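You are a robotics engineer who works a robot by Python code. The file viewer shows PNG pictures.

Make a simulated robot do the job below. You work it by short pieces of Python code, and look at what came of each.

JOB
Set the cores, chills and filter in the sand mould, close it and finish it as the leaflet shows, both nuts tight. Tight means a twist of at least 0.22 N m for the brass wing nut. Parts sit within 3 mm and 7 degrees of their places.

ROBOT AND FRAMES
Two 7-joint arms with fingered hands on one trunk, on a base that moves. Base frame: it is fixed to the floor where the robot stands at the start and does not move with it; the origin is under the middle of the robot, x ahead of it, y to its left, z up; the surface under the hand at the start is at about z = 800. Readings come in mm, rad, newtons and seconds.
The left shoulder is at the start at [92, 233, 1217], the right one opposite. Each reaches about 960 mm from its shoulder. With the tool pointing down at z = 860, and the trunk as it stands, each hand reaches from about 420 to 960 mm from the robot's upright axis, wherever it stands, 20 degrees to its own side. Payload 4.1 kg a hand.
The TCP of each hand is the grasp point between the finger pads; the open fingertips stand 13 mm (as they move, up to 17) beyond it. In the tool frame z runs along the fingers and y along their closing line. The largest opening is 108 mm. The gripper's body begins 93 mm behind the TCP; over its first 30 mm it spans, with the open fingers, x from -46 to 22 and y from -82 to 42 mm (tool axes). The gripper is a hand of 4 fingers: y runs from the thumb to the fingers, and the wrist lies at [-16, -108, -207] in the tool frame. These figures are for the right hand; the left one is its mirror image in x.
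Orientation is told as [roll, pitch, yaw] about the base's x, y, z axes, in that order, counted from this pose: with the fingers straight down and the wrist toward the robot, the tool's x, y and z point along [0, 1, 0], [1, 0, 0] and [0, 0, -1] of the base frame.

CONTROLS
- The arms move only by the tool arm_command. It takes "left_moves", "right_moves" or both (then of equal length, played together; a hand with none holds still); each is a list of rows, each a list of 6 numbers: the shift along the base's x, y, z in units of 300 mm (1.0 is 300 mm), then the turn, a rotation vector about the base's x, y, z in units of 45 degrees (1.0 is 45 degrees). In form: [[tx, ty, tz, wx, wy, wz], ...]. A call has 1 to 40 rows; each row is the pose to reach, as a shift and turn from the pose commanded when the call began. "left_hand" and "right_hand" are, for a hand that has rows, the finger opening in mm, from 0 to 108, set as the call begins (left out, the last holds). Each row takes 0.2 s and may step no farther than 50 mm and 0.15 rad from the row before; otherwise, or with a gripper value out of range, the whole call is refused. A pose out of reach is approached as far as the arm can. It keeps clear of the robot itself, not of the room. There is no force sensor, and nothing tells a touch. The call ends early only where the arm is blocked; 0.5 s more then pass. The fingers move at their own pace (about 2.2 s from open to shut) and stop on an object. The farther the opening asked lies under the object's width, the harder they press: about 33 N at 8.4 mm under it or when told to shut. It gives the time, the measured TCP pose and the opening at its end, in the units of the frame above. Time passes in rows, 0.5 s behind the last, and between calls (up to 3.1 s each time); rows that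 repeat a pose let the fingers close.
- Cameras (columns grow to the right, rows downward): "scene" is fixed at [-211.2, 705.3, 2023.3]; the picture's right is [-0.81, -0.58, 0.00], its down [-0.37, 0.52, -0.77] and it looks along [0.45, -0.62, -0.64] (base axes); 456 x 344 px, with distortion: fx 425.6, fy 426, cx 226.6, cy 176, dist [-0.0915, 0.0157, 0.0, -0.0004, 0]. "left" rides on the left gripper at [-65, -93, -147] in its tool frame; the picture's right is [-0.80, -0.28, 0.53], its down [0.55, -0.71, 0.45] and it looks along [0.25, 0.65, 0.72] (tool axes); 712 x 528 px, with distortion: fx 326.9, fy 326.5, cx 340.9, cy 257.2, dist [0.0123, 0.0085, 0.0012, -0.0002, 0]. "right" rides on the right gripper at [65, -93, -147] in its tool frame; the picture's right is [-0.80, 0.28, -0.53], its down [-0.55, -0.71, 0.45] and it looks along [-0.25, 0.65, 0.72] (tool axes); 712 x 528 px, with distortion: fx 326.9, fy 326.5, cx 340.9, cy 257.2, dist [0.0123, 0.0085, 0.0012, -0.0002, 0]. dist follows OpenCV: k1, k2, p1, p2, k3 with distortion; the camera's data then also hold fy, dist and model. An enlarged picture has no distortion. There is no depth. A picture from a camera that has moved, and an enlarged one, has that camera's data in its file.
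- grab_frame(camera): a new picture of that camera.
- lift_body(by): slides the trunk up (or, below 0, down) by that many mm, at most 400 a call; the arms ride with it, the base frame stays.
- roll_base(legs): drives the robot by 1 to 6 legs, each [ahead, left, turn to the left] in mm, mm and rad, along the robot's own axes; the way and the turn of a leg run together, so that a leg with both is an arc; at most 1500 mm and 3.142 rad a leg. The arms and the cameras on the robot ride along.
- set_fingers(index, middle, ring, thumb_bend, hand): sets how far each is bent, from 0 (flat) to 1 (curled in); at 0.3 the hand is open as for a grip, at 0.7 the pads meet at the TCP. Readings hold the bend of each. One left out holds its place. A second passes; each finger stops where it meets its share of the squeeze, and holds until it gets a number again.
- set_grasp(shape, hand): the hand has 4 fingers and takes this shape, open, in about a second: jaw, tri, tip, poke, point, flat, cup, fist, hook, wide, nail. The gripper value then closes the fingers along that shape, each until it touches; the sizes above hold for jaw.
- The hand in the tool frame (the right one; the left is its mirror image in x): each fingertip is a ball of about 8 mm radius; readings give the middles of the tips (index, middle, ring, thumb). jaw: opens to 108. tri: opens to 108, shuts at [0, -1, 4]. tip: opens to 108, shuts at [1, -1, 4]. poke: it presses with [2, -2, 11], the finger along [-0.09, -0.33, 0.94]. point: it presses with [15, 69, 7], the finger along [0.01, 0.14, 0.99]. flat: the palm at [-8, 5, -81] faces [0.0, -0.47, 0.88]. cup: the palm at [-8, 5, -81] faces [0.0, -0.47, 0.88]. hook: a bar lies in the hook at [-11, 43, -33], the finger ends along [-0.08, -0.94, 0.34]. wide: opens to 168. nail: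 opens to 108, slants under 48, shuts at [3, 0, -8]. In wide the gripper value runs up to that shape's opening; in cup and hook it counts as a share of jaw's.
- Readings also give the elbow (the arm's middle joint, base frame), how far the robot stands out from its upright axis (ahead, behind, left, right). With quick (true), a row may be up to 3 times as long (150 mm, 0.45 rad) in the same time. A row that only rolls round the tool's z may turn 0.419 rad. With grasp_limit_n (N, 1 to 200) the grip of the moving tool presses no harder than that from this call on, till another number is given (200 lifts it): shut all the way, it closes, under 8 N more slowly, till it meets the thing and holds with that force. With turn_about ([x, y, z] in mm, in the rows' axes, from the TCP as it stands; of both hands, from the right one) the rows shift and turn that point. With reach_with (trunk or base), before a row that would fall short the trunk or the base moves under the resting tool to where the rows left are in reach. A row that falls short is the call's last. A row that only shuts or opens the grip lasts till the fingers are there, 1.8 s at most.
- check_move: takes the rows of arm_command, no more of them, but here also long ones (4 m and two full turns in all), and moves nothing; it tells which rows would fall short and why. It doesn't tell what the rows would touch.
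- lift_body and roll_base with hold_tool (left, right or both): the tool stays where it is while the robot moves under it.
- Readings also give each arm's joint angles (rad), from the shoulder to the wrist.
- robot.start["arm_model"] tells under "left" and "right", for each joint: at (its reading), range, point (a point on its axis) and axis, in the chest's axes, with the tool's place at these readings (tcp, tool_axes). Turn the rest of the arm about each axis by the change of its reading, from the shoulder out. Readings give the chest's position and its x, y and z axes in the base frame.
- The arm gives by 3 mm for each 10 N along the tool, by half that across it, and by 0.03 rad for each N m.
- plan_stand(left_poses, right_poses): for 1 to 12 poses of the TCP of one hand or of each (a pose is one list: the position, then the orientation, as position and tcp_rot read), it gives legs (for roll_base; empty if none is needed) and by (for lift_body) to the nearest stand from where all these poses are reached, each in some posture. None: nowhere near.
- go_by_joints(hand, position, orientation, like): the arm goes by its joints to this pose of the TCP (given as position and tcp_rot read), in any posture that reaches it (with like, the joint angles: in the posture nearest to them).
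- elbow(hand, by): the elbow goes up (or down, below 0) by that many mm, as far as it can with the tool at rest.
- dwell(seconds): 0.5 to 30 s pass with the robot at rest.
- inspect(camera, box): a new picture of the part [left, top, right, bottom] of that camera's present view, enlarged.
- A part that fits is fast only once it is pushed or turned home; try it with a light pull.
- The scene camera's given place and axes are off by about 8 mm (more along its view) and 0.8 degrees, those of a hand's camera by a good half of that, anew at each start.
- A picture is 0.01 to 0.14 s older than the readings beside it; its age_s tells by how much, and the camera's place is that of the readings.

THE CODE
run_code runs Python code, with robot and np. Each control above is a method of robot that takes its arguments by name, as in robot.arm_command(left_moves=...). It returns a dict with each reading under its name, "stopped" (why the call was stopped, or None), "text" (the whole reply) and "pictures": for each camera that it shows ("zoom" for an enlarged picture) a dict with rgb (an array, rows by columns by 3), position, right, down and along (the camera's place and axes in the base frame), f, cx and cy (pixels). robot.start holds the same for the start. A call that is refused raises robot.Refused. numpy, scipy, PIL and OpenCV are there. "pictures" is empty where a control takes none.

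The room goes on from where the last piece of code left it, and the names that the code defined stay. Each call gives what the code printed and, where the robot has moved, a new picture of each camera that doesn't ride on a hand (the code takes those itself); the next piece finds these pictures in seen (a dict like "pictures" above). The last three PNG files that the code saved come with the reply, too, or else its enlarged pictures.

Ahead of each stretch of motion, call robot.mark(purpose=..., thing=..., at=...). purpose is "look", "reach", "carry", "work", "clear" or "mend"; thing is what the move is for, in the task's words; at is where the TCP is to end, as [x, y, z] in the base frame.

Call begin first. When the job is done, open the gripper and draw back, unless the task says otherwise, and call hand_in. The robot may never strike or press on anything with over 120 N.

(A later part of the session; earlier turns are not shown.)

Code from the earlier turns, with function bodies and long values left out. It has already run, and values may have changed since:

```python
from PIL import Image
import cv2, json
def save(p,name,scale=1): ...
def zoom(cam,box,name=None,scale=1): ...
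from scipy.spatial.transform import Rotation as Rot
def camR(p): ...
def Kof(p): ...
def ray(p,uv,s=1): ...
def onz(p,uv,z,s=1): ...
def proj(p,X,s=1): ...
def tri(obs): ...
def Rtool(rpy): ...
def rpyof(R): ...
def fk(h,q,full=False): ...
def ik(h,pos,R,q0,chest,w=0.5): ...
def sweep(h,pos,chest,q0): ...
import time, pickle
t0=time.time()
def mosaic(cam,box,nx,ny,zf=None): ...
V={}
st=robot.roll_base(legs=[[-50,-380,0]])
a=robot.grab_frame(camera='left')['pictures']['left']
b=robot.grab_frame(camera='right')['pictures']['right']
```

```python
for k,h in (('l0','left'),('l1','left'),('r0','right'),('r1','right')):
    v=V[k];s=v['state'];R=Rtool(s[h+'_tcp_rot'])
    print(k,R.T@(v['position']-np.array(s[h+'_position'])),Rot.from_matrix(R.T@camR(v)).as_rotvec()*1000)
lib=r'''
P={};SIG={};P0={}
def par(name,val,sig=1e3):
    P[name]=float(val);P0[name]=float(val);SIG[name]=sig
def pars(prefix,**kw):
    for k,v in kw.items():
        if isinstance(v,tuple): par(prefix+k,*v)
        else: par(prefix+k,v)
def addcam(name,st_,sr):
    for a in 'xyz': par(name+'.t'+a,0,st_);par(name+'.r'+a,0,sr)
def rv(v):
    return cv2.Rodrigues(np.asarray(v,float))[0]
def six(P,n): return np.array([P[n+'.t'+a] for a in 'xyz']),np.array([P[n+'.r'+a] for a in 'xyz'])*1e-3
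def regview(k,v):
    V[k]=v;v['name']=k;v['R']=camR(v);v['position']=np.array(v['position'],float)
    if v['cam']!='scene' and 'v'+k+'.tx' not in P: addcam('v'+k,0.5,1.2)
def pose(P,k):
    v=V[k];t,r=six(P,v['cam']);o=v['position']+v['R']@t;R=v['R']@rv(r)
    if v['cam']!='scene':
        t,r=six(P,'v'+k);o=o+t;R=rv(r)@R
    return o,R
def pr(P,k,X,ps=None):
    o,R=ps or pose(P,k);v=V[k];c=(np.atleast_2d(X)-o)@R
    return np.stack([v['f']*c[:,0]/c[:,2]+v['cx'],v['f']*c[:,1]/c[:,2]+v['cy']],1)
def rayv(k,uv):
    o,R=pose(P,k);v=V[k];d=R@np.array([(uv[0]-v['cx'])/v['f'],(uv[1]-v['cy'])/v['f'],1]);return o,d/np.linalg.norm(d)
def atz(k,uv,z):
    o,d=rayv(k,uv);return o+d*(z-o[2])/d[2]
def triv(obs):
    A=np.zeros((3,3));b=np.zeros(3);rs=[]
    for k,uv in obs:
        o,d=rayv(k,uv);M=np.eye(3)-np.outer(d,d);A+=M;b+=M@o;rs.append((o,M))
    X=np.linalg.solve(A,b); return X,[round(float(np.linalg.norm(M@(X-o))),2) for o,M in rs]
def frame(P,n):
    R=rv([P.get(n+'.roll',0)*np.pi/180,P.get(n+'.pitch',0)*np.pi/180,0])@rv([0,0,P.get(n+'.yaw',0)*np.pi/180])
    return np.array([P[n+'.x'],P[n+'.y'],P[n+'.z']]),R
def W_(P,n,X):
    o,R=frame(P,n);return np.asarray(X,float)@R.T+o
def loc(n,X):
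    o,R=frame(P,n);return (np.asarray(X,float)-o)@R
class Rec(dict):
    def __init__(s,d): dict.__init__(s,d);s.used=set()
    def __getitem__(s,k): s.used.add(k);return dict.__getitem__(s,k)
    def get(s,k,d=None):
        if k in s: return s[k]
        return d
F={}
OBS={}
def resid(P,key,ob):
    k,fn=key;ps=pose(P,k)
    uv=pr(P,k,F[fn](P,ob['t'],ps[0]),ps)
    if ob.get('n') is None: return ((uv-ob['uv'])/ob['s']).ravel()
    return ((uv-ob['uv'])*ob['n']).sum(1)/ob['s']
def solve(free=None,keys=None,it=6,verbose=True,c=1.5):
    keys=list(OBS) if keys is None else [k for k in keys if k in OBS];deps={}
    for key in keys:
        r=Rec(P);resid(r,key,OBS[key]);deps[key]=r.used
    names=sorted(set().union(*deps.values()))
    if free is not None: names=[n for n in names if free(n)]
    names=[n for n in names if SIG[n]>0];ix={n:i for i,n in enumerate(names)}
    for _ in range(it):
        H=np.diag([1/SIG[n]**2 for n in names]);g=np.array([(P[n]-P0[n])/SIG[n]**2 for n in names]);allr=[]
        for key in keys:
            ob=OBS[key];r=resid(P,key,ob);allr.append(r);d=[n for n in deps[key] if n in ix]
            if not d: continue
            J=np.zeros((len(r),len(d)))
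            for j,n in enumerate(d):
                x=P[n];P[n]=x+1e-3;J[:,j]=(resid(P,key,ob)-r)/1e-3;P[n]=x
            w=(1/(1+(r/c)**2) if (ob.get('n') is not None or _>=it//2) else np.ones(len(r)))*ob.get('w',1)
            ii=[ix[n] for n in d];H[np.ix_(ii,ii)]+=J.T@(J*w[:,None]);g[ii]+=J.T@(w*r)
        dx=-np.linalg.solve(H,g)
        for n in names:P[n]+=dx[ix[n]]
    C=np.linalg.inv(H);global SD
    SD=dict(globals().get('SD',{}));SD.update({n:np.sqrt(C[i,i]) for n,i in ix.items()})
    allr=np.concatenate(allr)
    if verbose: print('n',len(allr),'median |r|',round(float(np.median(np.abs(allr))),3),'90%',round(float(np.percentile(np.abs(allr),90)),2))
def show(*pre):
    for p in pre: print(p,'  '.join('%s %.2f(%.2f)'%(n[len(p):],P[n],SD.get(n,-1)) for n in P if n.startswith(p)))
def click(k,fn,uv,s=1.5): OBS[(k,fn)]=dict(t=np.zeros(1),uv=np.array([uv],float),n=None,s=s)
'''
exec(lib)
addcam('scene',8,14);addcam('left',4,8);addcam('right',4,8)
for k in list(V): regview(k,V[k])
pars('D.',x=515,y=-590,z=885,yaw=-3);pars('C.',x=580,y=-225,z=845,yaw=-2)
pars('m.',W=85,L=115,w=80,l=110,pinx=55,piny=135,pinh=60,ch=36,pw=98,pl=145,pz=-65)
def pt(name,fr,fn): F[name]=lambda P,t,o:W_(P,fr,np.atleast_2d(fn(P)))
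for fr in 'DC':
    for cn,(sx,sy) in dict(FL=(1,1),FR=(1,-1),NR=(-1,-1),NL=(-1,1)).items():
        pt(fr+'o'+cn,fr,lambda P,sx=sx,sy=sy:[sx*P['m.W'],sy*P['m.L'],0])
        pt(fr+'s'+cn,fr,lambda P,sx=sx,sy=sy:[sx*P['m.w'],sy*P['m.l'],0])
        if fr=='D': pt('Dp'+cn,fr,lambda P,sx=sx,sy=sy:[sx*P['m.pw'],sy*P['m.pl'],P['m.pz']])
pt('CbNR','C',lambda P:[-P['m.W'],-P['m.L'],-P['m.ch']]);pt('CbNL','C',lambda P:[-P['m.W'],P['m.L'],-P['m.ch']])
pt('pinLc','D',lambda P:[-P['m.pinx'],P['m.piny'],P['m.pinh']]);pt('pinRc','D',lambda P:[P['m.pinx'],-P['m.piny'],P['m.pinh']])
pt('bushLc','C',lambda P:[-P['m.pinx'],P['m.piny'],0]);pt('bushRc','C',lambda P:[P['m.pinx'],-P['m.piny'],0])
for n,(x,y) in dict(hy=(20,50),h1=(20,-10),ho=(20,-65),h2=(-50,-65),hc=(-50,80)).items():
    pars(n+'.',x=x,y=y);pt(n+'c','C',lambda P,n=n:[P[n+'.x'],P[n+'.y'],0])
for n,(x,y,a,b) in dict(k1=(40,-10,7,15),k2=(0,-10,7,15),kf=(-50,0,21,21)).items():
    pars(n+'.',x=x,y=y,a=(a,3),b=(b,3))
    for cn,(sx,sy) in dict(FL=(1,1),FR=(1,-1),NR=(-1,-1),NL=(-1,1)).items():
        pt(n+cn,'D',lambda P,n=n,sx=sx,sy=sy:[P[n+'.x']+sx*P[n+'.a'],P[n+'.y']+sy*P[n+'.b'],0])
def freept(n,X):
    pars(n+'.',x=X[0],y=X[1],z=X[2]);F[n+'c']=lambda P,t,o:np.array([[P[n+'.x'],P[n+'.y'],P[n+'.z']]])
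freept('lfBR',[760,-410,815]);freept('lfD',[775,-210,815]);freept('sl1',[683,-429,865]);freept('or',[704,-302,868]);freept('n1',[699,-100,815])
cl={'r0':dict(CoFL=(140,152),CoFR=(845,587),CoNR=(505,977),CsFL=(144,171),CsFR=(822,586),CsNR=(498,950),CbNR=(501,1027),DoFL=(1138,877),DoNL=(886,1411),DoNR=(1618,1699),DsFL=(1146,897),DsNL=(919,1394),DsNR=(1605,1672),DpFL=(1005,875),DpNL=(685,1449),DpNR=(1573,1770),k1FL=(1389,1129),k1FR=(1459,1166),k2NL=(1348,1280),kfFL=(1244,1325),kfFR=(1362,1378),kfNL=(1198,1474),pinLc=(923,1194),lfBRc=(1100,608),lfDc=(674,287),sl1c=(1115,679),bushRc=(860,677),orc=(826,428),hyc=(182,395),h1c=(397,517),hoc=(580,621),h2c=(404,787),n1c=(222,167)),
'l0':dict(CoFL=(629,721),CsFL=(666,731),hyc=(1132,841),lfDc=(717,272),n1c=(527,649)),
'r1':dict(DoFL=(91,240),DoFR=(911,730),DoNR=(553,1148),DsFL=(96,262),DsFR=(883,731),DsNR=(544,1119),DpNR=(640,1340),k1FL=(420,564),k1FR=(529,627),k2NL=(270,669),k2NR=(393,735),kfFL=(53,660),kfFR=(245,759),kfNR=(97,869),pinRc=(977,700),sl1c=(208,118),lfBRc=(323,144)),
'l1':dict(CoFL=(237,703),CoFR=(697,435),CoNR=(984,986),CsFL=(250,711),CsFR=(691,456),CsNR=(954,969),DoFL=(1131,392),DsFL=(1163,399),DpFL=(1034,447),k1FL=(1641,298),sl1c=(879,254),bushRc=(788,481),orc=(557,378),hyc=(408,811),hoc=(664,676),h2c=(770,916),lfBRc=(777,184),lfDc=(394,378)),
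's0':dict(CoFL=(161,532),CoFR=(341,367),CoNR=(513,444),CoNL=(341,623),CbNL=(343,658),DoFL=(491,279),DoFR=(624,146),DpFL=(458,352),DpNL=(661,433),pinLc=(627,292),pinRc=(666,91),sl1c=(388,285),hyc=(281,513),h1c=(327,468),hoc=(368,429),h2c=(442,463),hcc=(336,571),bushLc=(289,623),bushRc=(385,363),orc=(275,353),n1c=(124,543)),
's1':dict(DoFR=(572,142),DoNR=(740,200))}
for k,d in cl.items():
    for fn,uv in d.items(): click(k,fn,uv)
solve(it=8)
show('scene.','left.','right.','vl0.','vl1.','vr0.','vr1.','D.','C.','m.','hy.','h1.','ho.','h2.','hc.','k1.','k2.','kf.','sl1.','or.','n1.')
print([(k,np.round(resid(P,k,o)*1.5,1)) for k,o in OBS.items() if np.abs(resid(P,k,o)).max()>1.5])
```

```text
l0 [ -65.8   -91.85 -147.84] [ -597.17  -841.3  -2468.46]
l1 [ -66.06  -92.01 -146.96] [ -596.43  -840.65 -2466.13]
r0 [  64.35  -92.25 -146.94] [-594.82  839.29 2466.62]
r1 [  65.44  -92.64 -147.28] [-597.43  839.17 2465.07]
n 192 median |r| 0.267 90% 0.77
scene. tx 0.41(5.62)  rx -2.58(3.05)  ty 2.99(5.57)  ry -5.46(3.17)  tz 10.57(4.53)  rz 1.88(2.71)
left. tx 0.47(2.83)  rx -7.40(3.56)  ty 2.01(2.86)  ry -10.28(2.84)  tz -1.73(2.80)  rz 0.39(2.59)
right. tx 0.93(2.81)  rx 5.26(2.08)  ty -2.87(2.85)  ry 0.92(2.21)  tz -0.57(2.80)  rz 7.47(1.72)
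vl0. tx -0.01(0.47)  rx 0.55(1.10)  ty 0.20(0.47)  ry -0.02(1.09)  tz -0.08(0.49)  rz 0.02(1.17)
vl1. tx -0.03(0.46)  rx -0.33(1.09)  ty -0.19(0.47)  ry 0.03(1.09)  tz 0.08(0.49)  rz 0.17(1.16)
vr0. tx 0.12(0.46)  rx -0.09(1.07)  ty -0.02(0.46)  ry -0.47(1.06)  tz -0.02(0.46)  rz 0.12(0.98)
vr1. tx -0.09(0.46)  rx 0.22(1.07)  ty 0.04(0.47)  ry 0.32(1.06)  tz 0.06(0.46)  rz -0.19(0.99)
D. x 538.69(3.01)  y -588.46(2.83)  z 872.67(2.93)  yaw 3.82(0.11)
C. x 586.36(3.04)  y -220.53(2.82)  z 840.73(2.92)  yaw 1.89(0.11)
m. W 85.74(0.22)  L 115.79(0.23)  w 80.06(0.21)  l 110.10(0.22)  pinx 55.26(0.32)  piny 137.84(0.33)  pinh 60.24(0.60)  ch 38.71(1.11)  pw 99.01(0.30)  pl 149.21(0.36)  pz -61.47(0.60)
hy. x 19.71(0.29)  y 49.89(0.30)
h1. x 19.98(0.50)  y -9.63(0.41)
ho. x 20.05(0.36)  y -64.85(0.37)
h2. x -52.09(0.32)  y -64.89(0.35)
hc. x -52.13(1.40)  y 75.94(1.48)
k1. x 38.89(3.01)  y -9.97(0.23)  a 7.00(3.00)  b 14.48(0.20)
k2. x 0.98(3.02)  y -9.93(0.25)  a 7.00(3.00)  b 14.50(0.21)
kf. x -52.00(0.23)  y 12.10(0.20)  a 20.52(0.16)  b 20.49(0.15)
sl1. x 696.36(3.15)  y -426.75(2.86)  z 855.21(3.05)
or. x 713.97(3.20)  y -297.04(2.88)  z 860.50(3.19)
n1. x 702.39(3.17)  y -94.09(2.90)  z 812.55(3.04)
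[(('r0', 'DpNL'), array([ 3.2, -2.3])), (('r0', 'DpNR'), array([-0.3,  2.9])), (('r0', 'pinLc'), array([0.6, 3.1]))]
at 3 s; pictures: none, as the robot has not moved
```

```python
lib2=r'''
from scipy.ndimage import map_coordinates, gaussian_filter1d
def line(name,fr,fn):
    def f(P,t,o):
        A,B=np.array(fn(P),float);return W_(P,fr,A+np.outer(t,B-A))
    f.kind='line';F[name]=f
def circ(name,fr,fn):
    def f(P,t,o):
        x,y,z,r=fn(P);a=2*np.pi*t;return W_(P,fr,np.stack([x+r*np.cos(a),y+r*np.sin(a),z+0*a],1))
    f.kind='circ';F[name]=f
def circv(name,fr,fn,side):
    """half circle: side=+1 far from the camera, -1 near"""
    def f(P,t,o):
        x,y,z,r=fn(P);o0,R=frame(P,fr);c=(o-o0)@R;a0=np.arctan2(y-c[1],x-c[0])+(0 if side>0 else np.pi)
        a=a0+(t-.5)*np.pi*0.92;return np.stack([x+r*np.cos(a),y+r*np.sin(a),z+0*a],1)@R.T+o0
    f.kind='line';F[name]=f
def cyl(name,fr,fn):
    for sg,sn in ((1,'A'),(-1,'B')):
        def f(P,t,o,sg=sg):
            x,y,z0,z1,r=fn(P);o0,R=frame(P,fr);c=(o-o0)@R;d=c[:2]-[x,y];a=np.arctan2(d[1],d[0])+sg*np.arccos(min(1,r/np.linalg.norm(d)))
            return np.stack([x+r*np.cos(a)+0*t,y+r*np.sin(a)+0*t,z0+(z1-z0)*t],1)@R.T+o0
        f.kind='line';F[name+sn]=f
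def prep(k):
    v=V[k]
    if 'lin' not in v:
        v['lin']=cv2.GaussianBlur(v['rgb'].astype(np.float32),(0,0),0.8);v['ok']=cv2.erode((v['rgb'].max(2)>0).astype(np.uint8),np.ones((15,15),np.uint8))
        for poly in v.get('mask',[]): cv2.fillPoly(v['ok'],[np.array(poly,np.int32)],0)
    return v['lin']
def measure(k,fn,w=4,thr=2.5,tr=(0.04,0.96),step=7,s=0.6,neff=6):
    im=prep(k);ps=pose(P,k);f=F[fn]
    if f.kind=='circ' and tr==(0.04,0.96): tr=(0,0.99)
    tt=np.linspace(*tr,30);X=f(P,tt,ps[0])
    if (((X-ps[0])@ps[1])[:,2]<30).any(): return 0
    u=pr(P,k,X,ps);ln=np.linalg.norm(np.diff(u,axis=0),axis=1).sum()
    t=np.linspace(*tr,int(np.clip(ln/step,5,70)));u=pr(P,k,f(P,t,ps[0]),ps);T=pr(P,k,f(P,t+1e-4,ps[0]),ps)-u;T/=np.linalg.norm(T,axis=1)[:,None];N=np.stack([-T[:,1],T[:,0]],1)
    H,Wd=im.shape[:2];ok=(u[:,0]>w+3)&(u[:,0]<Wd-w-4)&(u[:,1]>w+3)&(u[:,1]<H-w-4)
    ok[ok]=V[k]['ok'][u[ok,1].astype(int),u[ok,0].astype(int)]>0
    OBS.pop((k,fn),None)
    if ok.sum()<3: return 0
    t,u,T,N=t[ok],u[ok],T[ok],N[ok];d=np.arange(-w-1,w+1.01,0.25)
    pts=u[:,None,None,:]+N[:,None,None,:]*d[None,:,None,None]+T[:,None,None,:]*np.array([-1.5,0,1.5])[None,None,:,None]
    pf=np.stack([map_coordinates(im[...,c],[pts[...,1],pts[...,0]],order=1).mean(2) for c in range(3)],-1)
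    g=np.linalg.norm(gaussian_filter1d(pf,2.5,axis=1,order=1,mode='nearest')*4,axis=2)
    pk=(g[:,1:-1]>=g[:,:-2])&(g[:,1:-1]>g[:,2:])&(np.abs(d[1:-1])<=w);sc=np.where(pk,g[:,1:-1]*np.exp(-(d[1:-1]/w)**2),0)
    i=sc.argmax(1)+1;ar=np.arange(len(t));good=(sc.max(1)>0)&(g[ar,i]>thr)
    a,b,c=g[ar,i-1],g[ar,i],g[ar,i+1];off=d[i]+0.25*0.5*(a-c)/np.minimum(a-2*b+c,-1e-9)
    if good.sum()<3: return 0
    OBS[(k,fn)]=dict(t=t[good],uv=(u+N*off[:,None])[good],n=N[good],s=s,w=min(1,neff/good.sum()));return int(good.sum())
def draw(k,fns,name=None,box=None,scale=1,obs=True,extra=None):
    v=V[k];ps=pose(P,k);im=v['rgb']
    if box is None: box=(0,0,im.shape[1],im.shape[0])
    box=[int(max(0,b)) for b in box]
    im=cv2.resize(im[box[1]:box[3],box[0]:box[2]],None,fx=scale,fy=scale,interpolation=cv2.INTER_AREA if scale<1 else cv2.INTER_CUBIC).copy()
    tf=lambda u:np.round((((u-np.array(box[:2])+.5)*scale-.5)*16).clip(-1e6,1e6)).astype(np.int32)
    for fn in fns:
        u=pr(P,k,F[fn](P,np.linspace(0,1,60),ps[0]),ps)
        if len(u)==1: cv2.circle(im,tuple(int(x) for x in tf(u)[0]),48,(0,255,255),1,cv2.LINE_AA,4)
        else: cv2.polylines(im,[tf(u)],False,(0,255,0),1,cv2.LINE_AA,4)
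        if obs and (k,fn) in OBS:
            for q in tf(OBS[(k,fn)]['uv']): cv2.circle(im,(int(q[0]),int(q[1])),20,(255,0,0),-1,cv2.LINE_AA,4)
    for X in (extra or []): cv2.polylines(im,[tf(pr(P,k,X,ps))],False,(0,255,255),1,cv2.LINE_AA,4)
    if name: Image.fromarray(im).save(name)
    return im
def around(k,X,rad):
    u=pr(P,k,X)[0];o,R=pose(P,k);r=rad*V[k]['f']/((np.array(X)-o)@R[:,2]);return [u[0]-r,u[1]-r,u[0]+r,u[1]+r]
def sheet(ims,name,h=None):
    h=h or max(i.shape[0] for i in ims)
    Image.fromarray(np.hstack([cv2.resize(i,(int(i.shape[1]*h/i.shape[0]),h),interpolation=cv2.INTER_AREA) for i in ims])).save(name)
MOUNT={'left':(np.array([-65.4,-92.3,-147.2]),np.array([-596.5,-840.1,-2466.6])*1e-3),'right':(np.array([65.4,-92.3,-147.2]),np.array([-596.5,840.1,2466.6])*1e-3)}
def toolpose(P,k):
    """tool pose that goes with view k (with the view's own noise taken out)"""
    v=V[k];m,r=MOUNT[v['cam']];t,rr=six(P,'v'+k);R=rv(rr)@v['R']@rv(r).T;return v['position']+t-R@m,R
def tipfeat(k,i):
    h=V[k]['cam'];tip=np.array(V[k]['state'][h+'_fingertips'][i])
    def f(P,t,o):
        p,R=toolpose(P,k);c=p+R@tip;d=c-o;D=np.linalg.norm(d);d/=D;e1=R[:,2]-d*(d@R[:,2]);e1/=np.linalg.norm(e1);e2=np.cross(d,e1);a=(t-.5)*2*np.pi;r=P['tip.r']
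        return c-d*r*r/D+r*np.sqrt(1-r*r/D/D)*(np.outer(np.cos(a),e1)+np.outer(np.sin(a),e2))
    f.kind='line';F['tip%d_%s'%(i,k)]=f;return 'tip%d_%s'%(i,k)
'''
exec(lib2)
par('tip.r',8,1)
V['lt']=mosaic('left',[240,190,410,480],1,2);V['lt']['state']=st;regview('lt',V['lt'])
V['rt']=mosaic('right',[270,190,440,490],1,2);V['rt']['state']=st;regview('rt',V['rt'])
ims=[draw(k,[tipfeat(k,i) for i in range(4)]) for k in ('lt','rt')]
sheet(ims,'a.png')
```

```text
at 3 s; pictures: a.png
```

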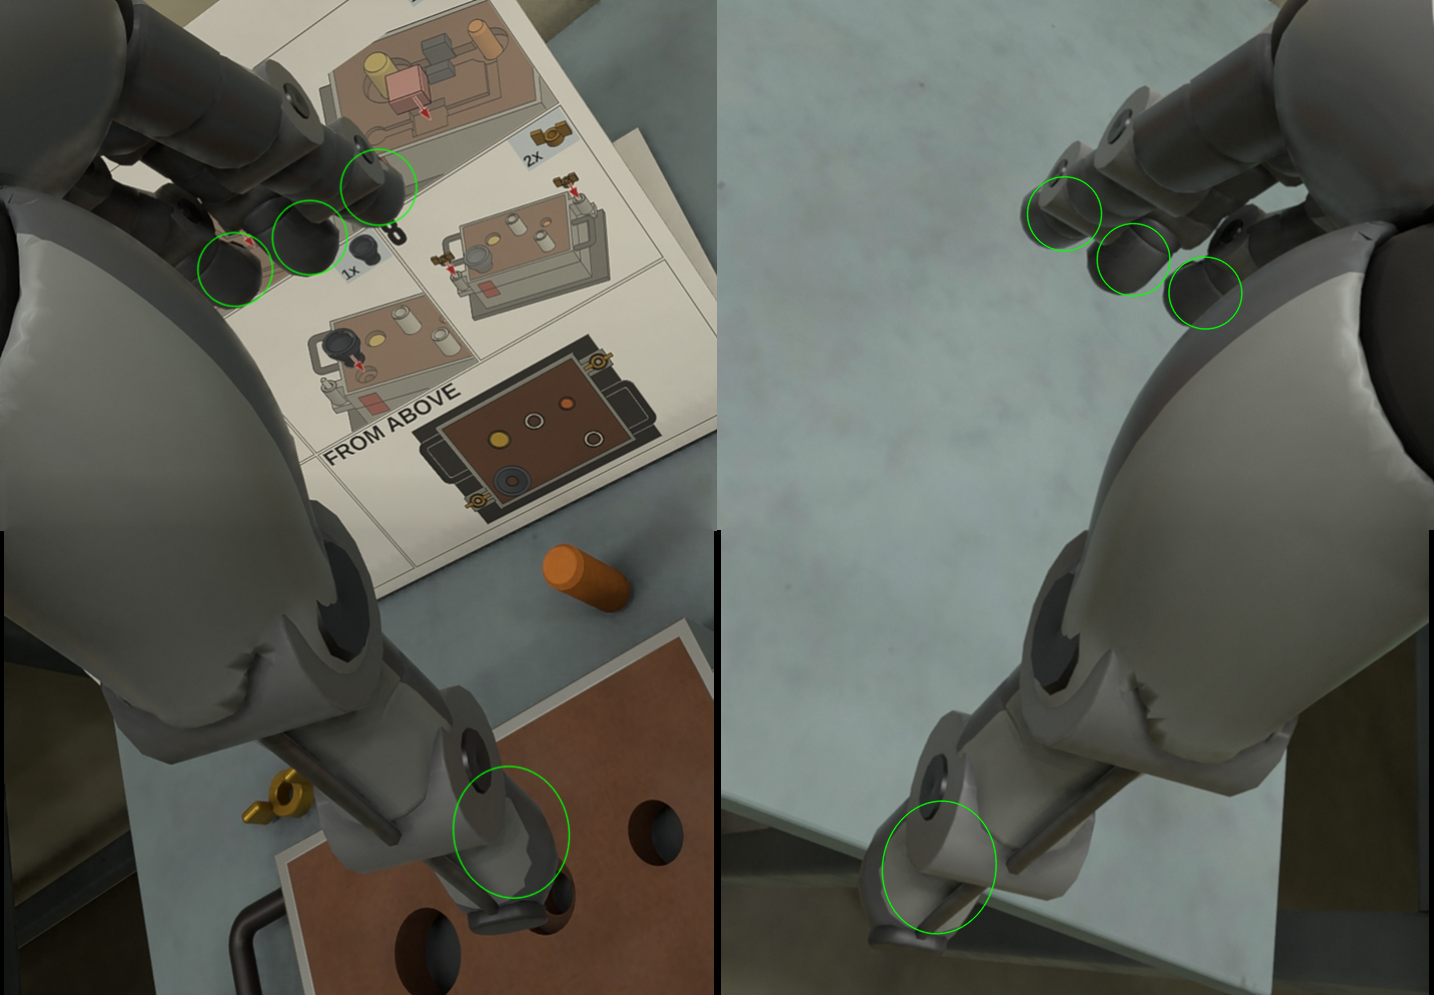

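```python
def addtips(k,w):
    for i,tr in ((0,(0.3,0.7)),(1,(0.3,0.7)),(2,(0.42,0.58))): measure(k,tipfeat(k,i),w=w,tr=tr,step=4,s=1.0,neff=4)
for w in (14,8,4):
    for k in ('lt','rt'): addtips(k,w)
    solve(it=4)
show('scene.','left.','right.','tip.','D.','C.')
ims=[draw(k,[tipfeat(k,i) for i in range(4)],box=(150,100,570,400)) for k in ('lt','rt')]
sheet(ims,'a.png')
# edge features
cs=dict(F=((1,1),(1,-1)),R=((1,-1),(-1,-1)),N=((-1,-1),(-1,1)),L=((-1,1),(1,1)))
for fr in 'DC':
    for cn,(a,b) in cs.items():
        line(fr+'eo'+cn,fr,lambda P,a=a,b=b:[[a[0]*P['m.W'],a[1]*P['m.L'],0],[b[0]*P['m.W'],b[1]*P['m.L'],0]])
        line(fr+'es'+cn,fr,lambda P,a=a,b=b:[[a[0]*P['m.w'],a[1]*P['m.l'],0],[b[0]*P['m.w'],b[1]*P['m.l'],0]])
for n in ('k1','k2','kf'):
    for cn,(a,b) in cs.items():
        line(n+'e'+cn,'D',lambda P,n=n,a=a,b=b:[[P[n+'.x']+a[0]*P[n+'.a'],P[n+'.y']+a[1]*P[n+'.b'],0],[P[n+'.x']+b[0]*P[n+'.a'],P[n+'.y']+b[1]*P[n+'.b'],0]])
for n,r in dict(hy=17,h1=15,ho=11.5,h2=15,hc=19).items():
    par(n+'.r',r);circ(n+'e','C',lambda P,n=n:[P[n+'.x'],P[n+'.y'],0,P[n+'.r']])
# drag prints
print(loc('D',triv([('r0',(1230,1152)),('r1',(162,543)),('l1',(1562,492))])[0]),loc('D',triv([('r1',(614,790)),('s1',(607,199))])[0]))
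for k in ('r0','r1','l1'): print(k,[loc('D',atz(k,uv,P['D.z']-10)) for uv in dict(r0=[(1184,1145),(1276,1157)],r1=[(77,534),(247,552),(568,785),(660,796)],l1=[(1476,470),(1647,512)])[k]])
print('k1 near edge',loc('D',atz('r1',(381,591),P['D.z'])),loc('D',atz('r1',(497,654),P['D.z'])),'k2 far',loc('D',atz('r1',(312,640),P['D.z'])),loc('D',atz('r1',(431,705),P['D.z'])))
print('k1 floor',loc('D',triv([('r0',(1440,1188)),('r1',(505,647))])[0]))
```

```text
n 301 median |r| 0.394 90% 2.75
n 293 median |r| 0.342 90% 1.31
n 293 median |r| 0.331 90% 1.34
scene. tx 0.78(5.42)  rx -2.13(2.96)  ty 2.08(5.31)  ry -5.31(3.06)  tz 12.22(3.95)  rz 1.26(2.51)
left. tx 2.43(0.65)  rx -6.66(3.41)  ty 1.09(0.78)  ry -11.76(2.53)  tz -2.39(1.09)  rz 0.04(1.97)
right. tx 3.19(0.52)  rx 5.20(2.02)  ty -3.04(0.49)  ry 0.42(2.09)  tz -0.05(1.19)  rz 6.71(1.43)
tip. r 7.47(0.20)
D. x 539.31(1.16)  y -590.22(0.55)  z 873.56(1.22)  yaw 3.86(0.09)
C. x 586.79(1.22)  y -222.45(0.72)  z 841.38(1.25)  yaw 1.92(0.10)
[ 19.35  50.09 -11.67] [ 19.67 -65.53  -9.44]
r0 [array([ 14.  ,  65.65, -10.  ]), array([ 24.  ,  35.61, -10.  ])]
r1 [array([  8.44,  60.67, -10.  ]), array([ 28.69,  36.54, -10.  ]), array([ 12.83, -56.61, -10.  ]), array([ 24.45, -74.88, -10.  ])]
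l1 [array([ 31.39,  61.2 , -10.  ]), array([  8.13,  39.99, -10.  ])]
k1 near edge [31.75  4.75  0.  ] [ 32.45 -24.67   0.  ] k2 far [7.66 4.62 0.  ] [  7.68 -24.39   0.  ]
k1 floor [ 38.63 -22.24  -4.88]
at 3 s; pictures: a.png
```

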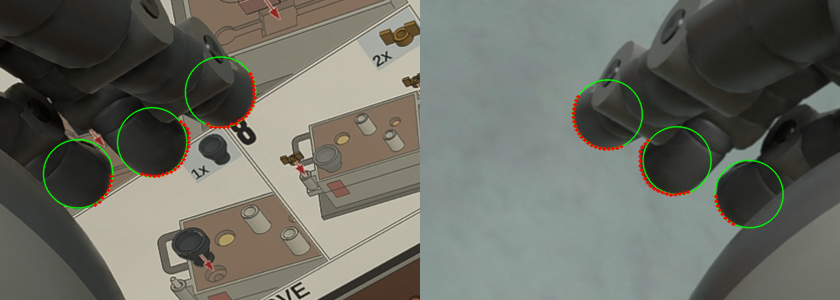

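```python
pars('py.',r=15.5,z=-10,R=28,b=-22);pars('po.',r=10,R=19,b=-22)
circ('pye','D',lambda P:[P['hy.x'],P['hy.y'],P['py.z'],P['py.r']]);circ('poe','D',lambda P:[P['ho.x'],P['ho.y'],P['py.z'],P['po.r']])
circ('pyE','D',lambda P:[P['hy.x'],P['hy.y'],0,P['py.R']]);circ('poE','D',lambda P:[P['ho.x'],P['ho.y'],0,P['po.R']])
circv('pyb','D',lambda P:[P['hy.x'],P['hy.y'],P['py.b'],P['py.r']],1);circv('pob','D',lambda P:[P['ho.x'],P['ho.y'],P['po.b'],P['po.r']],1)
pars('pin.',r=5.9,rt=4.9,z1=42);pars('bush.',R=12.5,r=7.5)
for s_,sg in (('L',1),('R',-1)):
    cyl('pin'+s_,'D',lambda P,sg=sg:[-sg*P['m.pinx'],sg*P['m.piny'],3,38,P['pin.r']])
    cyl('thr'+s_,'D',lambda P,sg=sg:[-sg*P['m.pinx'],sg*P['m.piny'],45,58,P['pin.rt']])
    circv('pint'+s_,'D',lambda P,sg=sg:[-sg*P['m.pinx'],sg*P['m.piny'],P['m.pinh'],P['pin.rt']-0.7],-1)
    circ('bushi'+s_,'C',lambda P,sg=sg:[-sg*P['m.pinx'],sg*P['m.piny'],0,P['bush.r']])
    circ('busho'+s_,'C',lambda P,sg=sg:[-sg*P['m.pinx'],sg*P['m.piny'],0,P['bush.R']])
dragF=['Deo'+c for c in 'FRNL']+['Des'+c for c in 'FRNL']+['k1eF','k1eL','k1eR','k2eN','k2eL','k2eR','kfeF','kfeN','pye','poe','pyE','poE']
copeF=['Ceo'+c for c in 'FRNL']+['Ces'+c for c in 'FRNL']+[n+'e' for n in ('hy','h1','ho','h2','hc')]
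pinF=['pinLA','pinLB','pinRA','pinRB','thrLA','thrLB','thrRA','thrRB']
V['r0']['mask']=[[(1809,820),(1650,890),(1520,1060),(1440,1220),(1390,1370),(1290,1420),(1185,1620),(1200,1745),(1310,1750),(1350,1690),(1480,1660),(1510,1510),(1670,1540),(1809,1420)]]
V['l1']['mask']=[[(0,0),(320,0),(200,90),(330,330),(480,540),(565,700),(545,795),(450,800),(400,720),(310,730),(220,590),(100,610),(0,500)]]
V['s0']['mask']=[[(645,255),(864,170),(864,320),(685,355),(660,330)]]
V['s1']['mask']=[[(215,230),(300,90),(430,130),(430,240),(863,330),(863,545),(660,500),(370,400),(270,395),(230,330)]]
for k in V:
    for q in ('lin','ok'): V[k].pop(q,None)
base_views=['r0','r1','l0','l1','s0','s1']
for w in (5,3):
    for k in base_views:
        for fn in dragF+copeF+pinF: measure(k,fn,w=w if k[0]!='s' else w*0.6,s=0.6 if k[0]!='s' else 0.4)
    solve(it=3)
show('scene.','left.','right.','D.','C.','m.','hy.','h1.','ho.','h2.','hc.','k1.','k2.','kf.','py.','po.','pin.')
draw('r1',dragF+pinF+['pyb','pob','pintR'],'a.png',box=(0,380,1050,1000))
draw('r0',['bushiR','bushoR','pintL']+dragF+pinF+['pyb'],'b.png',box=(760,620,1500,1500))
```

```text
n 4043 median |r| 0.554 90% 1.98
n 4039 median |r| 0.494 90% 1.57
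scene. tx 0.35(2.02)  rx -3.39(0.86)  ty 0.39(1.67)  ry -4.67(1.12)  tz 17.27(1.92)  rz 3.45(0.87)
left. tx 2.52(0.38)  rx -9.10(1.94)  ty 0.55(0.48)  ry -12.01(1.43)  tz -2.54(0.97)  rz 0.66(1.28)
right. tx 3.31(0.35)  rx 5.23(1.27)  ty -3.02(0.34)  ry -0.23(1.24)  tz -0.35(1.02)  rz 7.42(1.19)
D. x 538.70(0.90)  y -589.85(0.40)  z 873.92(1.07)  yaw 3.80(0.07)
C. x 586.24(0.90)  y -222.19(0.48)  z 841.89(1.10)  yaw 1.94(0.07)
m. W 85.55(0.12)  L 115.64(0.15)  w 80.26(0.11)  l 110.22(0.15)  pinx 55.00(0.12)  piny 137.89(0.19)  pinh 60.46(0.51)  ch 38.56(1.02)  pw 98.83(0.27)  pl 149.19(0.30)  pz -61.20(0.54)
hy. x 20.16(0.05)  y 50.01(0.08)  r 16.45(0.04)
h1. x 20.27(0.08)  y -9.91(0.08)  r 14.62(0.06)
ho. x 20.26(0.07)  y -64.88(0.10)  r 11.42(0.05)
h2. x -51.74(0.10)  y -64.89(0.11)  r 14.66(0.05)
hc. x -51.59(0.13)  y 74.94(0.14)  r 17.53(0.09)
k1. x 39.18(3.00)  y -9.95(0.05)  a 7.16(3.00)  b 14.58(0.04)
k2. x 1.11(3.00)  y -9.96(0.05)  a 6.91(3.00)  b 14.59(0.04)
kf. x -51.75(0.08)  y 11.91(0.15)  a 20.63(0.04)  b 20.48(0.14)
py. r 15.86(0.04)  z -11.92(0.08)  R 28.26(0.07)  b -22.00(-1.00)
po. r 10.79(0.07)  R 18.81(0.12)  b -22.00(-1.00)
pin. r 5.91(0.03)  rt 4.94(0.03)  z1 42.00(-1.00)
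at 3 s; pictures: a.png, b.png
```

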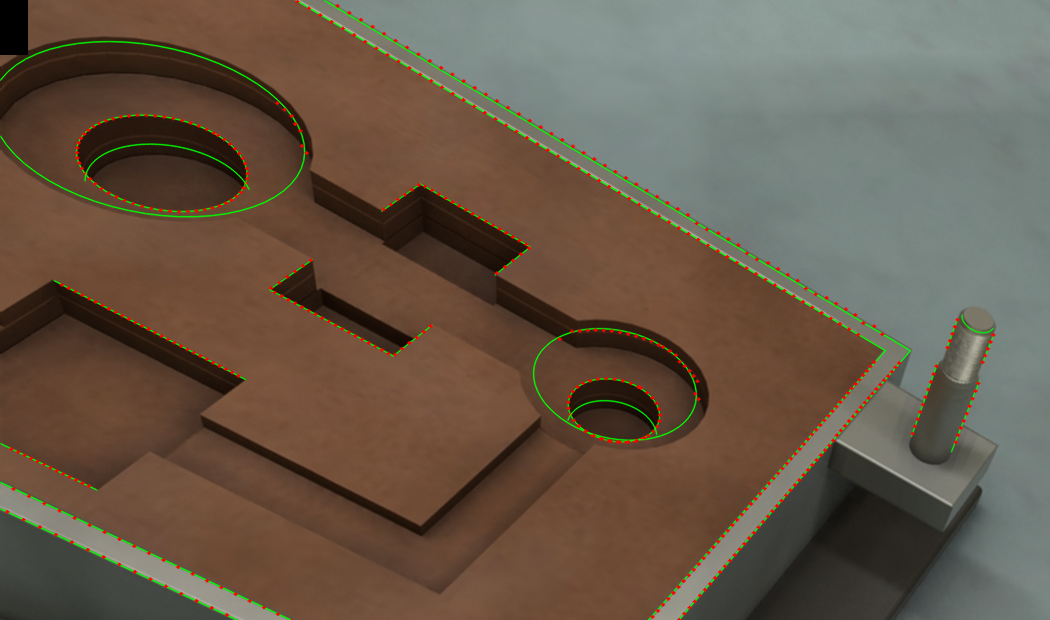

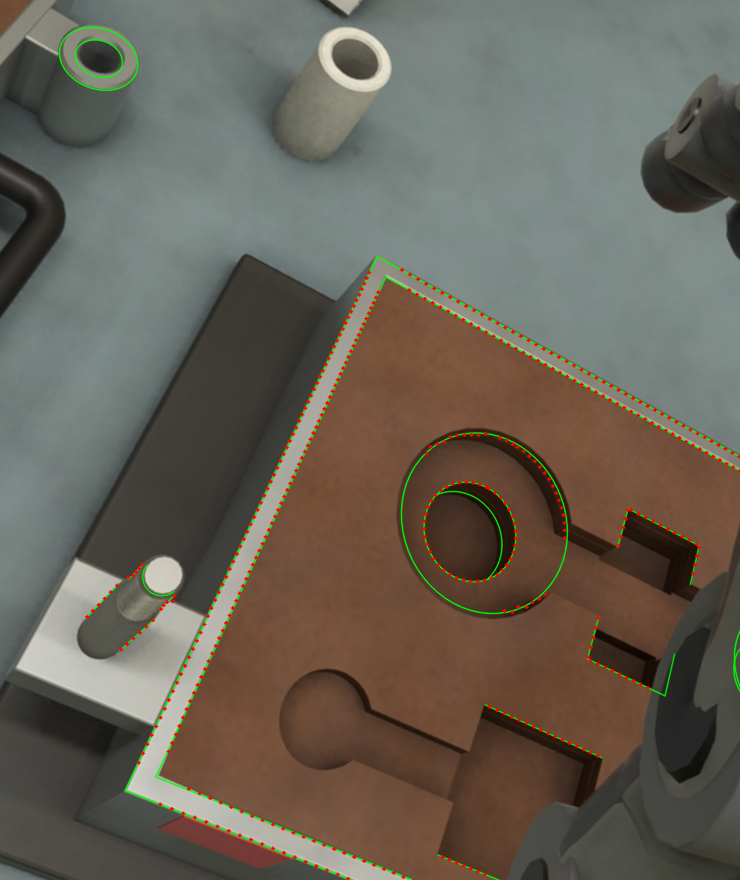

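```python
for key in list(OBS):
    if key[1][1:3]=='eo' or key[1] in('pyE','poE') or key[1][:2] in ('Dp',) or key[1] in ('pinLc','pinRc'): OBS.pop(key)
dragF=[f for f in dragF if f[1:3]!='eo'];copeF=[f for f in copeF if f[1:3]!='eo']
P['py.R']=30;P['po.R']=22;P['py.b']=P['po.b']=-25
par('k.b',-18);par('kf.z',-10);par('cb.z',-12);pars('cb.',r1=8,rc=8)
line('k1bF','D',lambda P:[[P['k1.x']+P['k1.a'],P['k1.y']+12,P['k.b']],[P['k1.x']+P['k1.a'],P['k1.y']-2,P['k.b']]])
line('kfbF','D',lambda P:[[P['kf.x']+P['kf.a'],P['kf.y']+17,P['kf.z']],[P['kf.x']+P['kf.a'],P['kf.y']-8,P['kf.z']]])
for n in ('h1','h2'):
    circv(n+'b','C',lambda P,n=n:[P[n+'.x'],P[n+'.y'],P['cb.z'],P[n+'.r']],1)
    circv(n+'i','C',lambda P,n=n:[P[n+'.x'],P[n+'.y'],P['cb.z'],P['cb.r1']],1)
par('cb.zc',-12);circv('hci','C',lambda P:[P['hc.x'],P['hc.y'],P['cb.zc'],P['cb.rc']],1);circv('hcb','C',lambda P:[P['hc.x'],P['hc.y'],P['cb.zc'],P['hc.r']],1)
def zfit(k,uv,fr,xy_fn):
    o,d=rayv(k,uv);o0,R=frame(P,fr);o=(o-o0)@R;d=d@R;t=(xy_fn-o[0])/d[0];return o+t*d
print('k1 floor',zfit('r1',(424,611),'D',46.3),'filter floor',zfit('r1',(64,695),'D',-31.1))
print('cbore',loc('C',triv([('r0',(406,806)),('l1',(781,912))])[0]))
print('cope bottom',zfit('r0',(501,1027),'C',-86))
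T0=P['C.z']-40
def cylpart(n,x,y,h,r,ch,ri=None,tn=None):
    tn=tn or n
    pars(n+'.',x=x,y=y,z=T0+h,roll=(0,0),pitch=(0,0))
    if tn+'.r' not in P: pars(tn+'.',r=r,h=h,ch=(ch,0.7),ri=ri or 0)
    cyl(n+'s',n,lambda P:[0,0,-P[tn+'.h']+5,-5,P[tn+'.r']])
    circ(n+'t',n,lambda P:[0,0,0,P[tn+'.r']-P[tn+'.ch']])
    circv(n+'u',n,lambda P:[0,0,-P[tn+'.ch'],P[tn+'.r']],-1)
    circv(n+'b',n,lambda P:[0,0,-P[tn+'.h']+P[tn+'.ch'],P[tn+'.r']],-1)
    if ri: circ(n+'i',n,lambda P:[0,0,0,P[tn+'.ri']])
    return [n+'sA',n+'sB',n+'t',n+'u',n+'b']+([n+'i'] if ri else [])
print('or',P['or.x'],P['or.y'],P['or.z'],'sl1',P['sl1.x'],P['sl1.y'],P['sl1.z'])
for n,(k,uv,h) in dict(ye=('s1',(418,588),60),sl2=('s1',(337,711),55),cup=('s1',(496,511),50),n2=('s1',(352,683),12),c1=('s1',(96,631),28),c2=('s1',(210,692),28),fi=('s1',(569,469),22)).items(): print(n,atz(k,uv,T0+h))
print('filter',[atz('r0',uv,T0+22) for uv in [(398,1228),(539,1315),(405,1468),(246,1375)]],triv([('r0',(398,1228)),('s0',(587,471))]),triv([('r0',(539,1315)),('s0',(620,451))]))
print('chill',[atz('l0',uv,T0+28) for uv in [(428,1043),(473,1017),(554,1126),(507,1155)]])
```

```text
k1 floor [ 46.3    4.21 -18.05] filter floor [-31.1   32.75 -12.63]
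cbore [-51.86 -65.07 -11.38]
cope bottom [ -86.   -116.2   -37.01]
or 713.4474096033498 -298.7920492391293 862.1451148054668 sl1 696.2833826220846 -428.32467561426756 856.4058702946038
ye [ 426.18 -173.21  861.89]
sl2 [407.2  -50.95 856.89]
cup [ 429.73 -280.01  851.89]
n2 [ 436.89 -105.71  813.89]
c1 [611.17 -25.39 829.89]
c2 [505.75 -29.56 829.89]
fi [ 424.09 -376.44  823.89]
filter [array([ 444.97, -358.88,  823.89]), array([ 440.96, -398.34,  823.89]), array([ 401.48, -394.96,  823.89]), array([ 405.62, -354.81,  823.89])] (array([ 444.63, -359.51,  828.98]), [0.57, 0.57]) (array([ 440.08, -398.68,  823.9 ]), [0.94, 0.94])
chill [array([622.56, -14.61, 829.89]), array([623.86, -28.17, 829.89]), array([596.62, -31.23, 829.89]), array([594.78, -17.56, 829.89])]
at 3 s; pictures: none, as the robot has not moved
```

```python
for key in list(OBS):
    if key[1] in('orc','sl1c','n1c','CbNR','CbNL'): OBS.pop(key)
PF={}
PF['or']=cylpart('or',713.4,-298.8,60,10,2);PF['ye']=cylpart('ye',426.2,-173.2,60,15,2)
PF['sl1']=cylpart('sl1',696.3,-428.3,54.5,14,1,ri=9,tn='sl');PF['sl2']=cylpart('sl2',407.2,-51,54.5,14,1,ri=9,tn='sl')
def boxpart(n,tn,x,y,yaw,a,b,h,ch=0.8):
    pars(n+'.',x=x,y=y,z=T0+h,yaw=yaw,roll=(0,0),pitch=(0,0))
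    if tn+'.a' not in P: pars(tn+'.',a=(a,1),b=(b,1),h=(h,3))
    out=[]
    for cn,(a_,b_) in cs.items():
        line(n+'t'+cn,n,lambda P,a=a_,b=b_:[[a[0]*(P[tn+'.a']-ch/2),a[1]*(P[tn+'.b']-ch/2),-ch/2],[b[0]*(P[tn+'.a']-ch/2),b[1]*(P[tn+'.b']-ch/2),-ch/2]])
        line(n+'b'+cn,n,lambda P,a=a_,b=b_:[[a[0]*(P[tn+'.a']-ch/2),a[1]*(P[tn+'.b']-ch/2),ch/2-P[tn+'.h']],[b[0]*(P[tn+'.a']-ch/2),b[1]*(P[tn+'.b']-ch/2),ch/2-P[tn+'.h']]])
        line(n+'v'+cn,n,lambda P,a=a_:[[a[0]*(P[tn+'.a']-ch/2),a[1]*(P[tn+'.b']-ch/2),-ch],[a[0]*(P[tn+'.a']-ch/2),a[1]*(P[tn+'.b']-ch/2),ch-P[tn+'.h']]])
    BOX[n]=tn
BOX={}
def boxedges(k,n,sil=True):
    """edges of a box that bound it in view k (with sil=False also the inner visible ones)"""
    tn=BOX[n];c=loc(n,pose(P,k)[0]);a,b=P[tn+'.a'],P[tn+'.b']
    vis=dict(F=c[0]>a,N=c[0]<-a,L=c[1]>b,R=c[1]<-b);prev=dict(F='L',R='F',N='R',L='N');out=[]
    for cn in 'FRNL':
        out.append(n+('b' if vis[cn] else 't')+cn)
        if vis[cn] and not sil: out.append(n+'t'+cn)
        if vis[cn]!=vis[prev[cn]] or (vis[cn] and not sil): out.append(n+'v'+cn)
    return out
boxpart('c1','ch',609.5,-22.9,96,6.5,14,28);boxpart('c2','ch',505.7,-29.6,78,6.5,14,28);boxpart('fi','fl',423.2,-376.8,-5.5,20,20,22)
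P['kf.z']=-12.5
vis={'or':['r0','l0','l1','s0','s1'],'ye':['s0','s1'],'sl1':['r0','r1','l1','s0'],'sl2':['s1'],'c1':['l0','l1','s0','s1'],'c2':['s0','s1'],'fi':['r0','s0','s1']}
def feats(k,n,sil=True): return boxedges(k,n,sil) if n in BOX else PF[n]
def fitpart(n,views,ws=(6,3),free=None,sil=True,thr=2.5,skip=()):
    for w in ws:
        keys=[]
        for k in views:
            for fn in feats(k,n,sil):
                if fn[len(n):] in skip: continue
                sc=V[k]['cam']=='scene'
                if measure(k,fn,w=w*(0.6 if sc else 1),step=3 if sc else 6,s=0.4 if sc else 0.7,neff=4,thr=thr,tr=(0.12,0.88) if n in BOX else (0.04,0.96)): keys.append((k,fn))
        solve(free=free or (lambda q:q.startswith(n+'.')),keys=keys,it=3,verbose=False)
    return keys
for n,vs in vis.items():
    P0[n+'.z']=P[n+'.z'];SIG[n+'.z']=1 if len([v for v in vs if v[0]!='s']) else 0.01
    fitpart(n,vs,free=lambda q:q.split('.')[0] in (n,BOX.get(n),'sl' if n[:2]=='sl' else ''))
for k in ('r0','r1','l1'):
    for fn in ['pyb','pob','k1bF','kfbF'][:4 if k!='l1' else 1]+(['h1b','h2b','h1i','h2i'] if k=='r0' else [])+['bushiR']: measure(k,fn,w=4)
for k in ('s0','s1'):
    for fn in ('hcb','hci'): measure(k,fn,w=3,step=3,s=.4)
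solve(it=3)
show('or.','ye.','sl1.','sl2.','sl.','c1.','c2.','ch.','fi.','fl.','py.','po.','k.','kf.','cb.','bush.','D.','C.')
ims=[draw(k,feats(k,n),box=around(k,W_(P,n,[0,0,-15]),45),scale=3 if k[0]=='s' else 1) for k,n in [('r0','or'),('s1','ye'),('r1','sl1'),('s1','sl2')]]
sheet(ims,'a.png',300)
ims=[draw(k,feats(k,n),box=around(k,W_(P,n,[0,0,-12]),35),scale=3 if k[0]=='s' else 1) for k,n in [('l0','c1'),('s1','c1'),('s1','c2'),('s1','fi')]]
sheet(ims,'b.png',300)
```

```text
n 4325 median |r| 0.426 90% 1.52
or. x 714.99(0.65)  y -298.32(0.39)  z 860.10(0.47)  roll 0.00(-1.00)  pitch 0.00(-1.00)  r 10.18(0.05)  h 59.15(0.23)  ch 2.36(0.07)  ri 0.00(-1.00)
ye. x 425.76(0.61)  y -171.66(0.66)  z 861.89(0.01)  roll 0.00(-1.00)  pitch 0.00(-1.00)  r 15.14(0.07)  h 58.99(0.36)  ch 2.41(0.14)  ri 0.00(-1.00)
sl1. x 696.77(0.65)  y -427.81(0.35)  z 855.70(0.47)  roll 0.00(-1.00)  pitch 0.00(-1.00)
sl2. x 407.57(0.67)  y -50.84(0.70)  z 856.39(0.01)  roll 0.00(-1.00)  pitch 0.00(-1.00)
sl. r 13.95(0.04)  h 55.40(0.27)  ch 0.02(0.06)  ri 8.87(0.07)
c1. x 609.65(0.73)  y -22.14(0.53)  z 832.28(0.49)  yaw 97.27(0.40)  roll 0.00(-1.00)  pitch 0.00(-1.00)
c2. x 506.00(0.68)  y -28.86(0.69)  z 829.89(0.01)  yaw 91.66(1.05)  roll 0.00(-1.00)  pitch 0.00(-1.00)
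ch. a 7.09(0.05)  b 14.08(0.04)  h 30.76(0.19)
fi. x 423.41(0.60)  y -376.24(0.41)  z 824.07(0.50)  yaw -6.61(0.24)  roll 0.00(-1.00)  pitch 0.00(-1.00)
fl. a 20.21(0.06)  b 20.26(0.06)  h 23.91(0.31)
py. r 15.88(0.04)  z -11.91(0.08)  R 30.00(0.07)  b -25.75(0.12)
po. r 10.82(0.07)  R 22.00(0.12)  b -25.61(0.20)
k. b -18.61(0.13)
kf. x -51.77(0.07)  y 11.94(0.15)  a 20.65(0.04)  b 20.51(0.15)  z -11.71(0.15)
cb. z -11.61(0.15)  r1 7.80(0.07)  rc 7.54(0.14)  zc -11.79(0.21)
bush. R 12.50(-1.00)  r 7.31(0.09)
D. x 538.94(0.63)  y -589.80(0.36)  z 873.44(0.45)  yaw 3.81(0.06)
C. x 586.34(0.63)  y -221.77(0.40)  z 840.90(0.46)  yaw 2.00(0.07)
at 3 s; pictures: a.png, b.png
```

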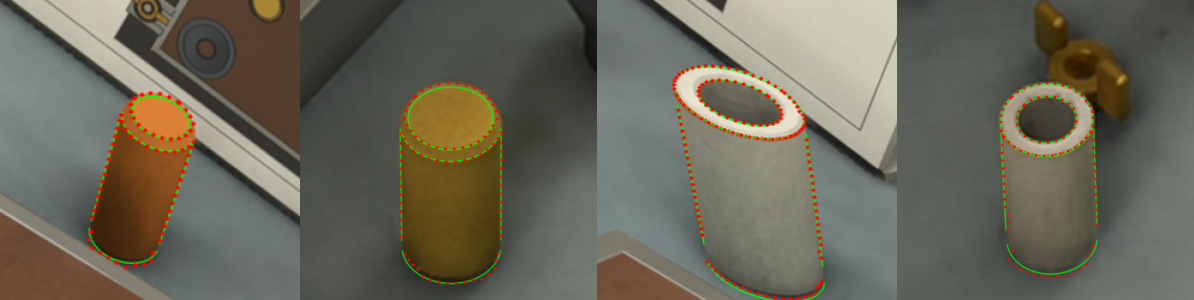

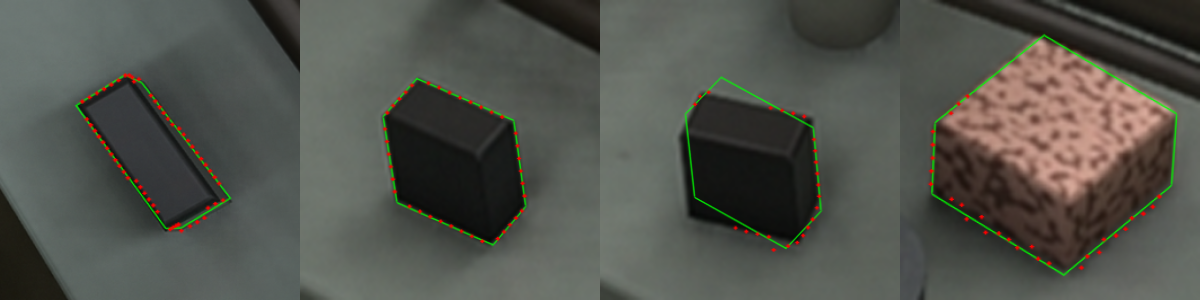

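```python
lib3=r'''
from scipy.spatial.transform import Slerp
def cur(h,s=None):
    s=s or st;return np.array(s[h+'_position'],float),Rtool(s[h+'_tcp_rot'])
def Ry(yaw,pitch=0,roll=0): return Rot.from_euler('z',yaw,degrees=True).as_matrix()@Rtool(np.radians([roll,pitch,0]))
def upd(r,brief=True):
    global st
    st=r
    if r['stopped']: print('STOPPED:',r['stopped'])
    extra=[l for l in r['text'].split('\n') if not any(l.startswith(x) for x in ('clock','left_','right_','trunk travel','robot x','stands out','chest'))]
    if extra: print('|'.join(extra))
    return r
def rep(*hs):
    for h in hs: print(h,np.array(st[h+'_position']),np.round(np.degrees(st[h+'_tcp_rot']),2),'w',st[h+'_gripper_width'],'tips',st[h+'_fingertips'],'bend',st[h+'_bend'],'q',np.round(st[h+'_joint angles'],2))
def dense(p0,R0,wps,blend=35):
    pts=[np.array(p0,float)]+[np.array(w[0],float) for w in wps];Rs=[R0]+[w[1] if w[1] is not None else None for w in wps]
    seg=[max(np.linalg.norm(b-a),1e-3) for a,b in zip(pts[:-1],pts[1:])];S=np.r_[0,np.cumsum(seg)]
    s=np.linspace(0,S[-1],600);X=np.stack([np.interp(s,S,[p[i] for p in pts]) for i in range(3)],1)
    for j in range(1,len(pts)-1):
        b=min(blend,seg[j-1]*.5,seg[j]*.5);m=np.abs(s-S[j])<b;u=((s[m]-S[j]+b)/(2*b))[:,None]
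        A=pts[j]+(pts[j-1]-pts[j])*b/seg[j-1];B=pts[j]+(pts[j+1]-pts[j])*b/seg[j];X[m]=(1-u)**2*A+2*u*(1-u)*pts[j]+u**2*B
    if Rs[-1] is None: Rs[-1]=[r for r in Rs if r is not None][-1]
    kk=[i for i,r in enumerate(Rs) if r is not None]
    return X,Slerp(S[kk],Rot.from_matrix([Rs[i] for i in kk]))(np.clip(s,0,S[-1]))
def timing(cost,vmax,n=None):
    c=np.r_[0,np.cumsum(cost)];tot=c[-1];acc=vmax/2.5
    n0=int(np.ceil(tot/vmax+2.5)) if tot>vmax*2.5 else max(1,int(np.ceil(2*np.sqrt(tot/acc))))
    n=max(n or 0,n0);v=np.minimum(np.minimum(np.arange(n)+.5,n-np.arange(n)-.5),2.5);f=np.cumsum(v)/v.sum()
    return np.interp(f*tot,c+1e-9*np.arange(len(c)),np.arange(len(c)))
def plan(h,wps,v=42,n=None,blend=35,start=None,wr=0.13):
    p0,R0=start or cur(h);X,Q=dense(p0,R0,wps,blend)
    cost=np.maximum(np.linalg.norm(np.diff(X,axis=0),axis=1),(Q[1:]*Q[:-1].inv()).magnitude()*v/wr)
    ii=timing(cost,v,n);ii[-1]=599;ar=np.arange(600)
    Xi=np.stack([np.interp(ii,ar,X[:,i]) for i in range(3)],1);Qi=Slerp(ar,Q)(ii)
    return np.hstack([(Xi-p0)/300,(Qi*Rot.from_matrix(R0).inv()).as_rotvec()/(np.pi/4)])
def go(h,wps,v=42,hand=None,n=None,blend=35,check=True,**kw):
    rows=plan(h,wps,v,n,blend).tolist()
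    if check:
        t=robot.check_move(**{h+'_moves':rows})['text']
        if 'short' in t: print(t);raise RuntimeError('falls short')
    a={h+'_moves':rows,**kw}
    if hand is not None:a[h+'_hand']=hand
    return upd(robot.arm_command(**a))
def rel(h,d,v=20,rot=None,**kw):
    p,R=cur(h);return go(h,[(p+np.array(d,float),R if rot is None else rv(rot)@R)],v=v,**kw)
def grip(h,w,n=1,**kw): return upd(robot.arm_command(**{h+'_moves':[[0]*6]*n,h+'_hand':w},**kw))
def boxfor(cam,pts,pad=6,ar=True):
    g=robot.grab_frame(camera=cam)['pictures'][cam];g=dict(g);t,r=six(P,cam);R=camR(g)
    g['position']=np.array(g['position'])+R@t;R=R@rv(r);g['right'],g['down'],g['along']=R.T
    u=proj(g,pts);W,H=(456,344) if cam=='scene' else (712,528)
    b=np.r_[u.min(0)-pad,u.max(0)+pad].clip(0,[W,H,W,H]);return b
def ball(X,r):
    X=np.atleast_2d(X);return np.vstack([X+r*np.array(d) for d in ([1,0,0],[-1,0,0],[0,1,0],[0,-1,0],[0,0,1],[0,0,-1],[.7,.7,0],[-.7,.7,0],[.7,-.7,0],[-.7,-.7,0])])
def shot(k,cam,pts=None,box=None,zoom=None):
    b=np.array(box,float) if box is not None else boxfor(cam,pts);W,H=(456,344) if cam=='scene' else (712,528)
    zoom=zoom or (5.5 if cam=='scene' else 3.6)
    nx=max(1,int(np.ceil((b[2]-b[0])*1.12*zoom/W-.2)));ny=max(1,int(np.ceil((b[3]-b[1])*1.12*zoom/H-.2)))
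    v=mosaic(cam,b,nx,ny);v['state']=st
    for key in [q for q in OBS if q[0]==k]: OBS.pop(key)
    for q in [q for q in P if q.startswith('v'+k+'.')]: P.pop(q)
    regview(k,v);return v
'''
exec(lib3)
print('pocket inner edges',loc('D',atz('r1',(321,669),P['D.z']-12)),loc('D',atz('r1',(413,720),P['D.z']-12)),loc('D',atz('r1',(384,624),P['D.z']-12)),loc('D',atz('r1',(497,684),P['D.z']-12)))
robot.mark(purpose='reach',thing='yellow core',at=[426,-172,852])
upd(robot.set_grasp(shape='tri',hand='left'));rep('left')
go('left',[([426,-172,990],Ry(-10)),([426,-172,925],Ry(-10))],hand=60,blend=60);rep('left')
a=robot.grab_frame(camera='left')['pictures']['left'];save(a,'a.png',1.3)
```

```text
pocket inner edges [  9.22   4.38 -12.  ] [  8.9  -18.82 -12.  ] [ 31.52   4.3  -12.  ] [ 32.4  -24.92 -12.  ]
left [ 622.4 -378.8 1150.2] [ 0.11  0.17 -0.29] w 105.3 tips [[-9.8, 61.2, 3.6], [10.4, 60.9, 4.1], [27.5, -6.9, -57.4], [6.4, -60.7, 1.7]] bend [0.3, 0.3, 0.94, 0.31] q [ 1.48  0.6  -0.96  1.82  0.98 -1.77  1.36]
left hand would fall short: row 8, 9, 10, 11, 12 (row 8: joint 4, 6 at its end (1 is at the shoulder); short by 15.0 mm and 0.0 rad; another posture of the arm reaches the last pose; with reach_with the robot looks for a place from which the rows are in reach)
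left fingertips at the last pose, as now bent (base frame): [[483.0, -192.0, 921.0], [487.0, -172.0, 921.0], [423.0, -144.0, 983.0], [366.0, -154.0, 923.0]]
Traceback (most recent call last):
  File "code19", line 68, in <module>
    go('left',[([426,-172,990],Ry(-10)),([426,-172,925],Ry(-10))],hand=60,blend=60);rep('left')
    ~~^^^^^^^^^^^^^^^^^^^^^^^^^^^^^^^^^^^^^^^^^^^^^^^^^^^^^^^^^^^^^^^^^^^^^^^^^^^^^
RuntimeError: falls short
at 4 s; pictures: scene
```

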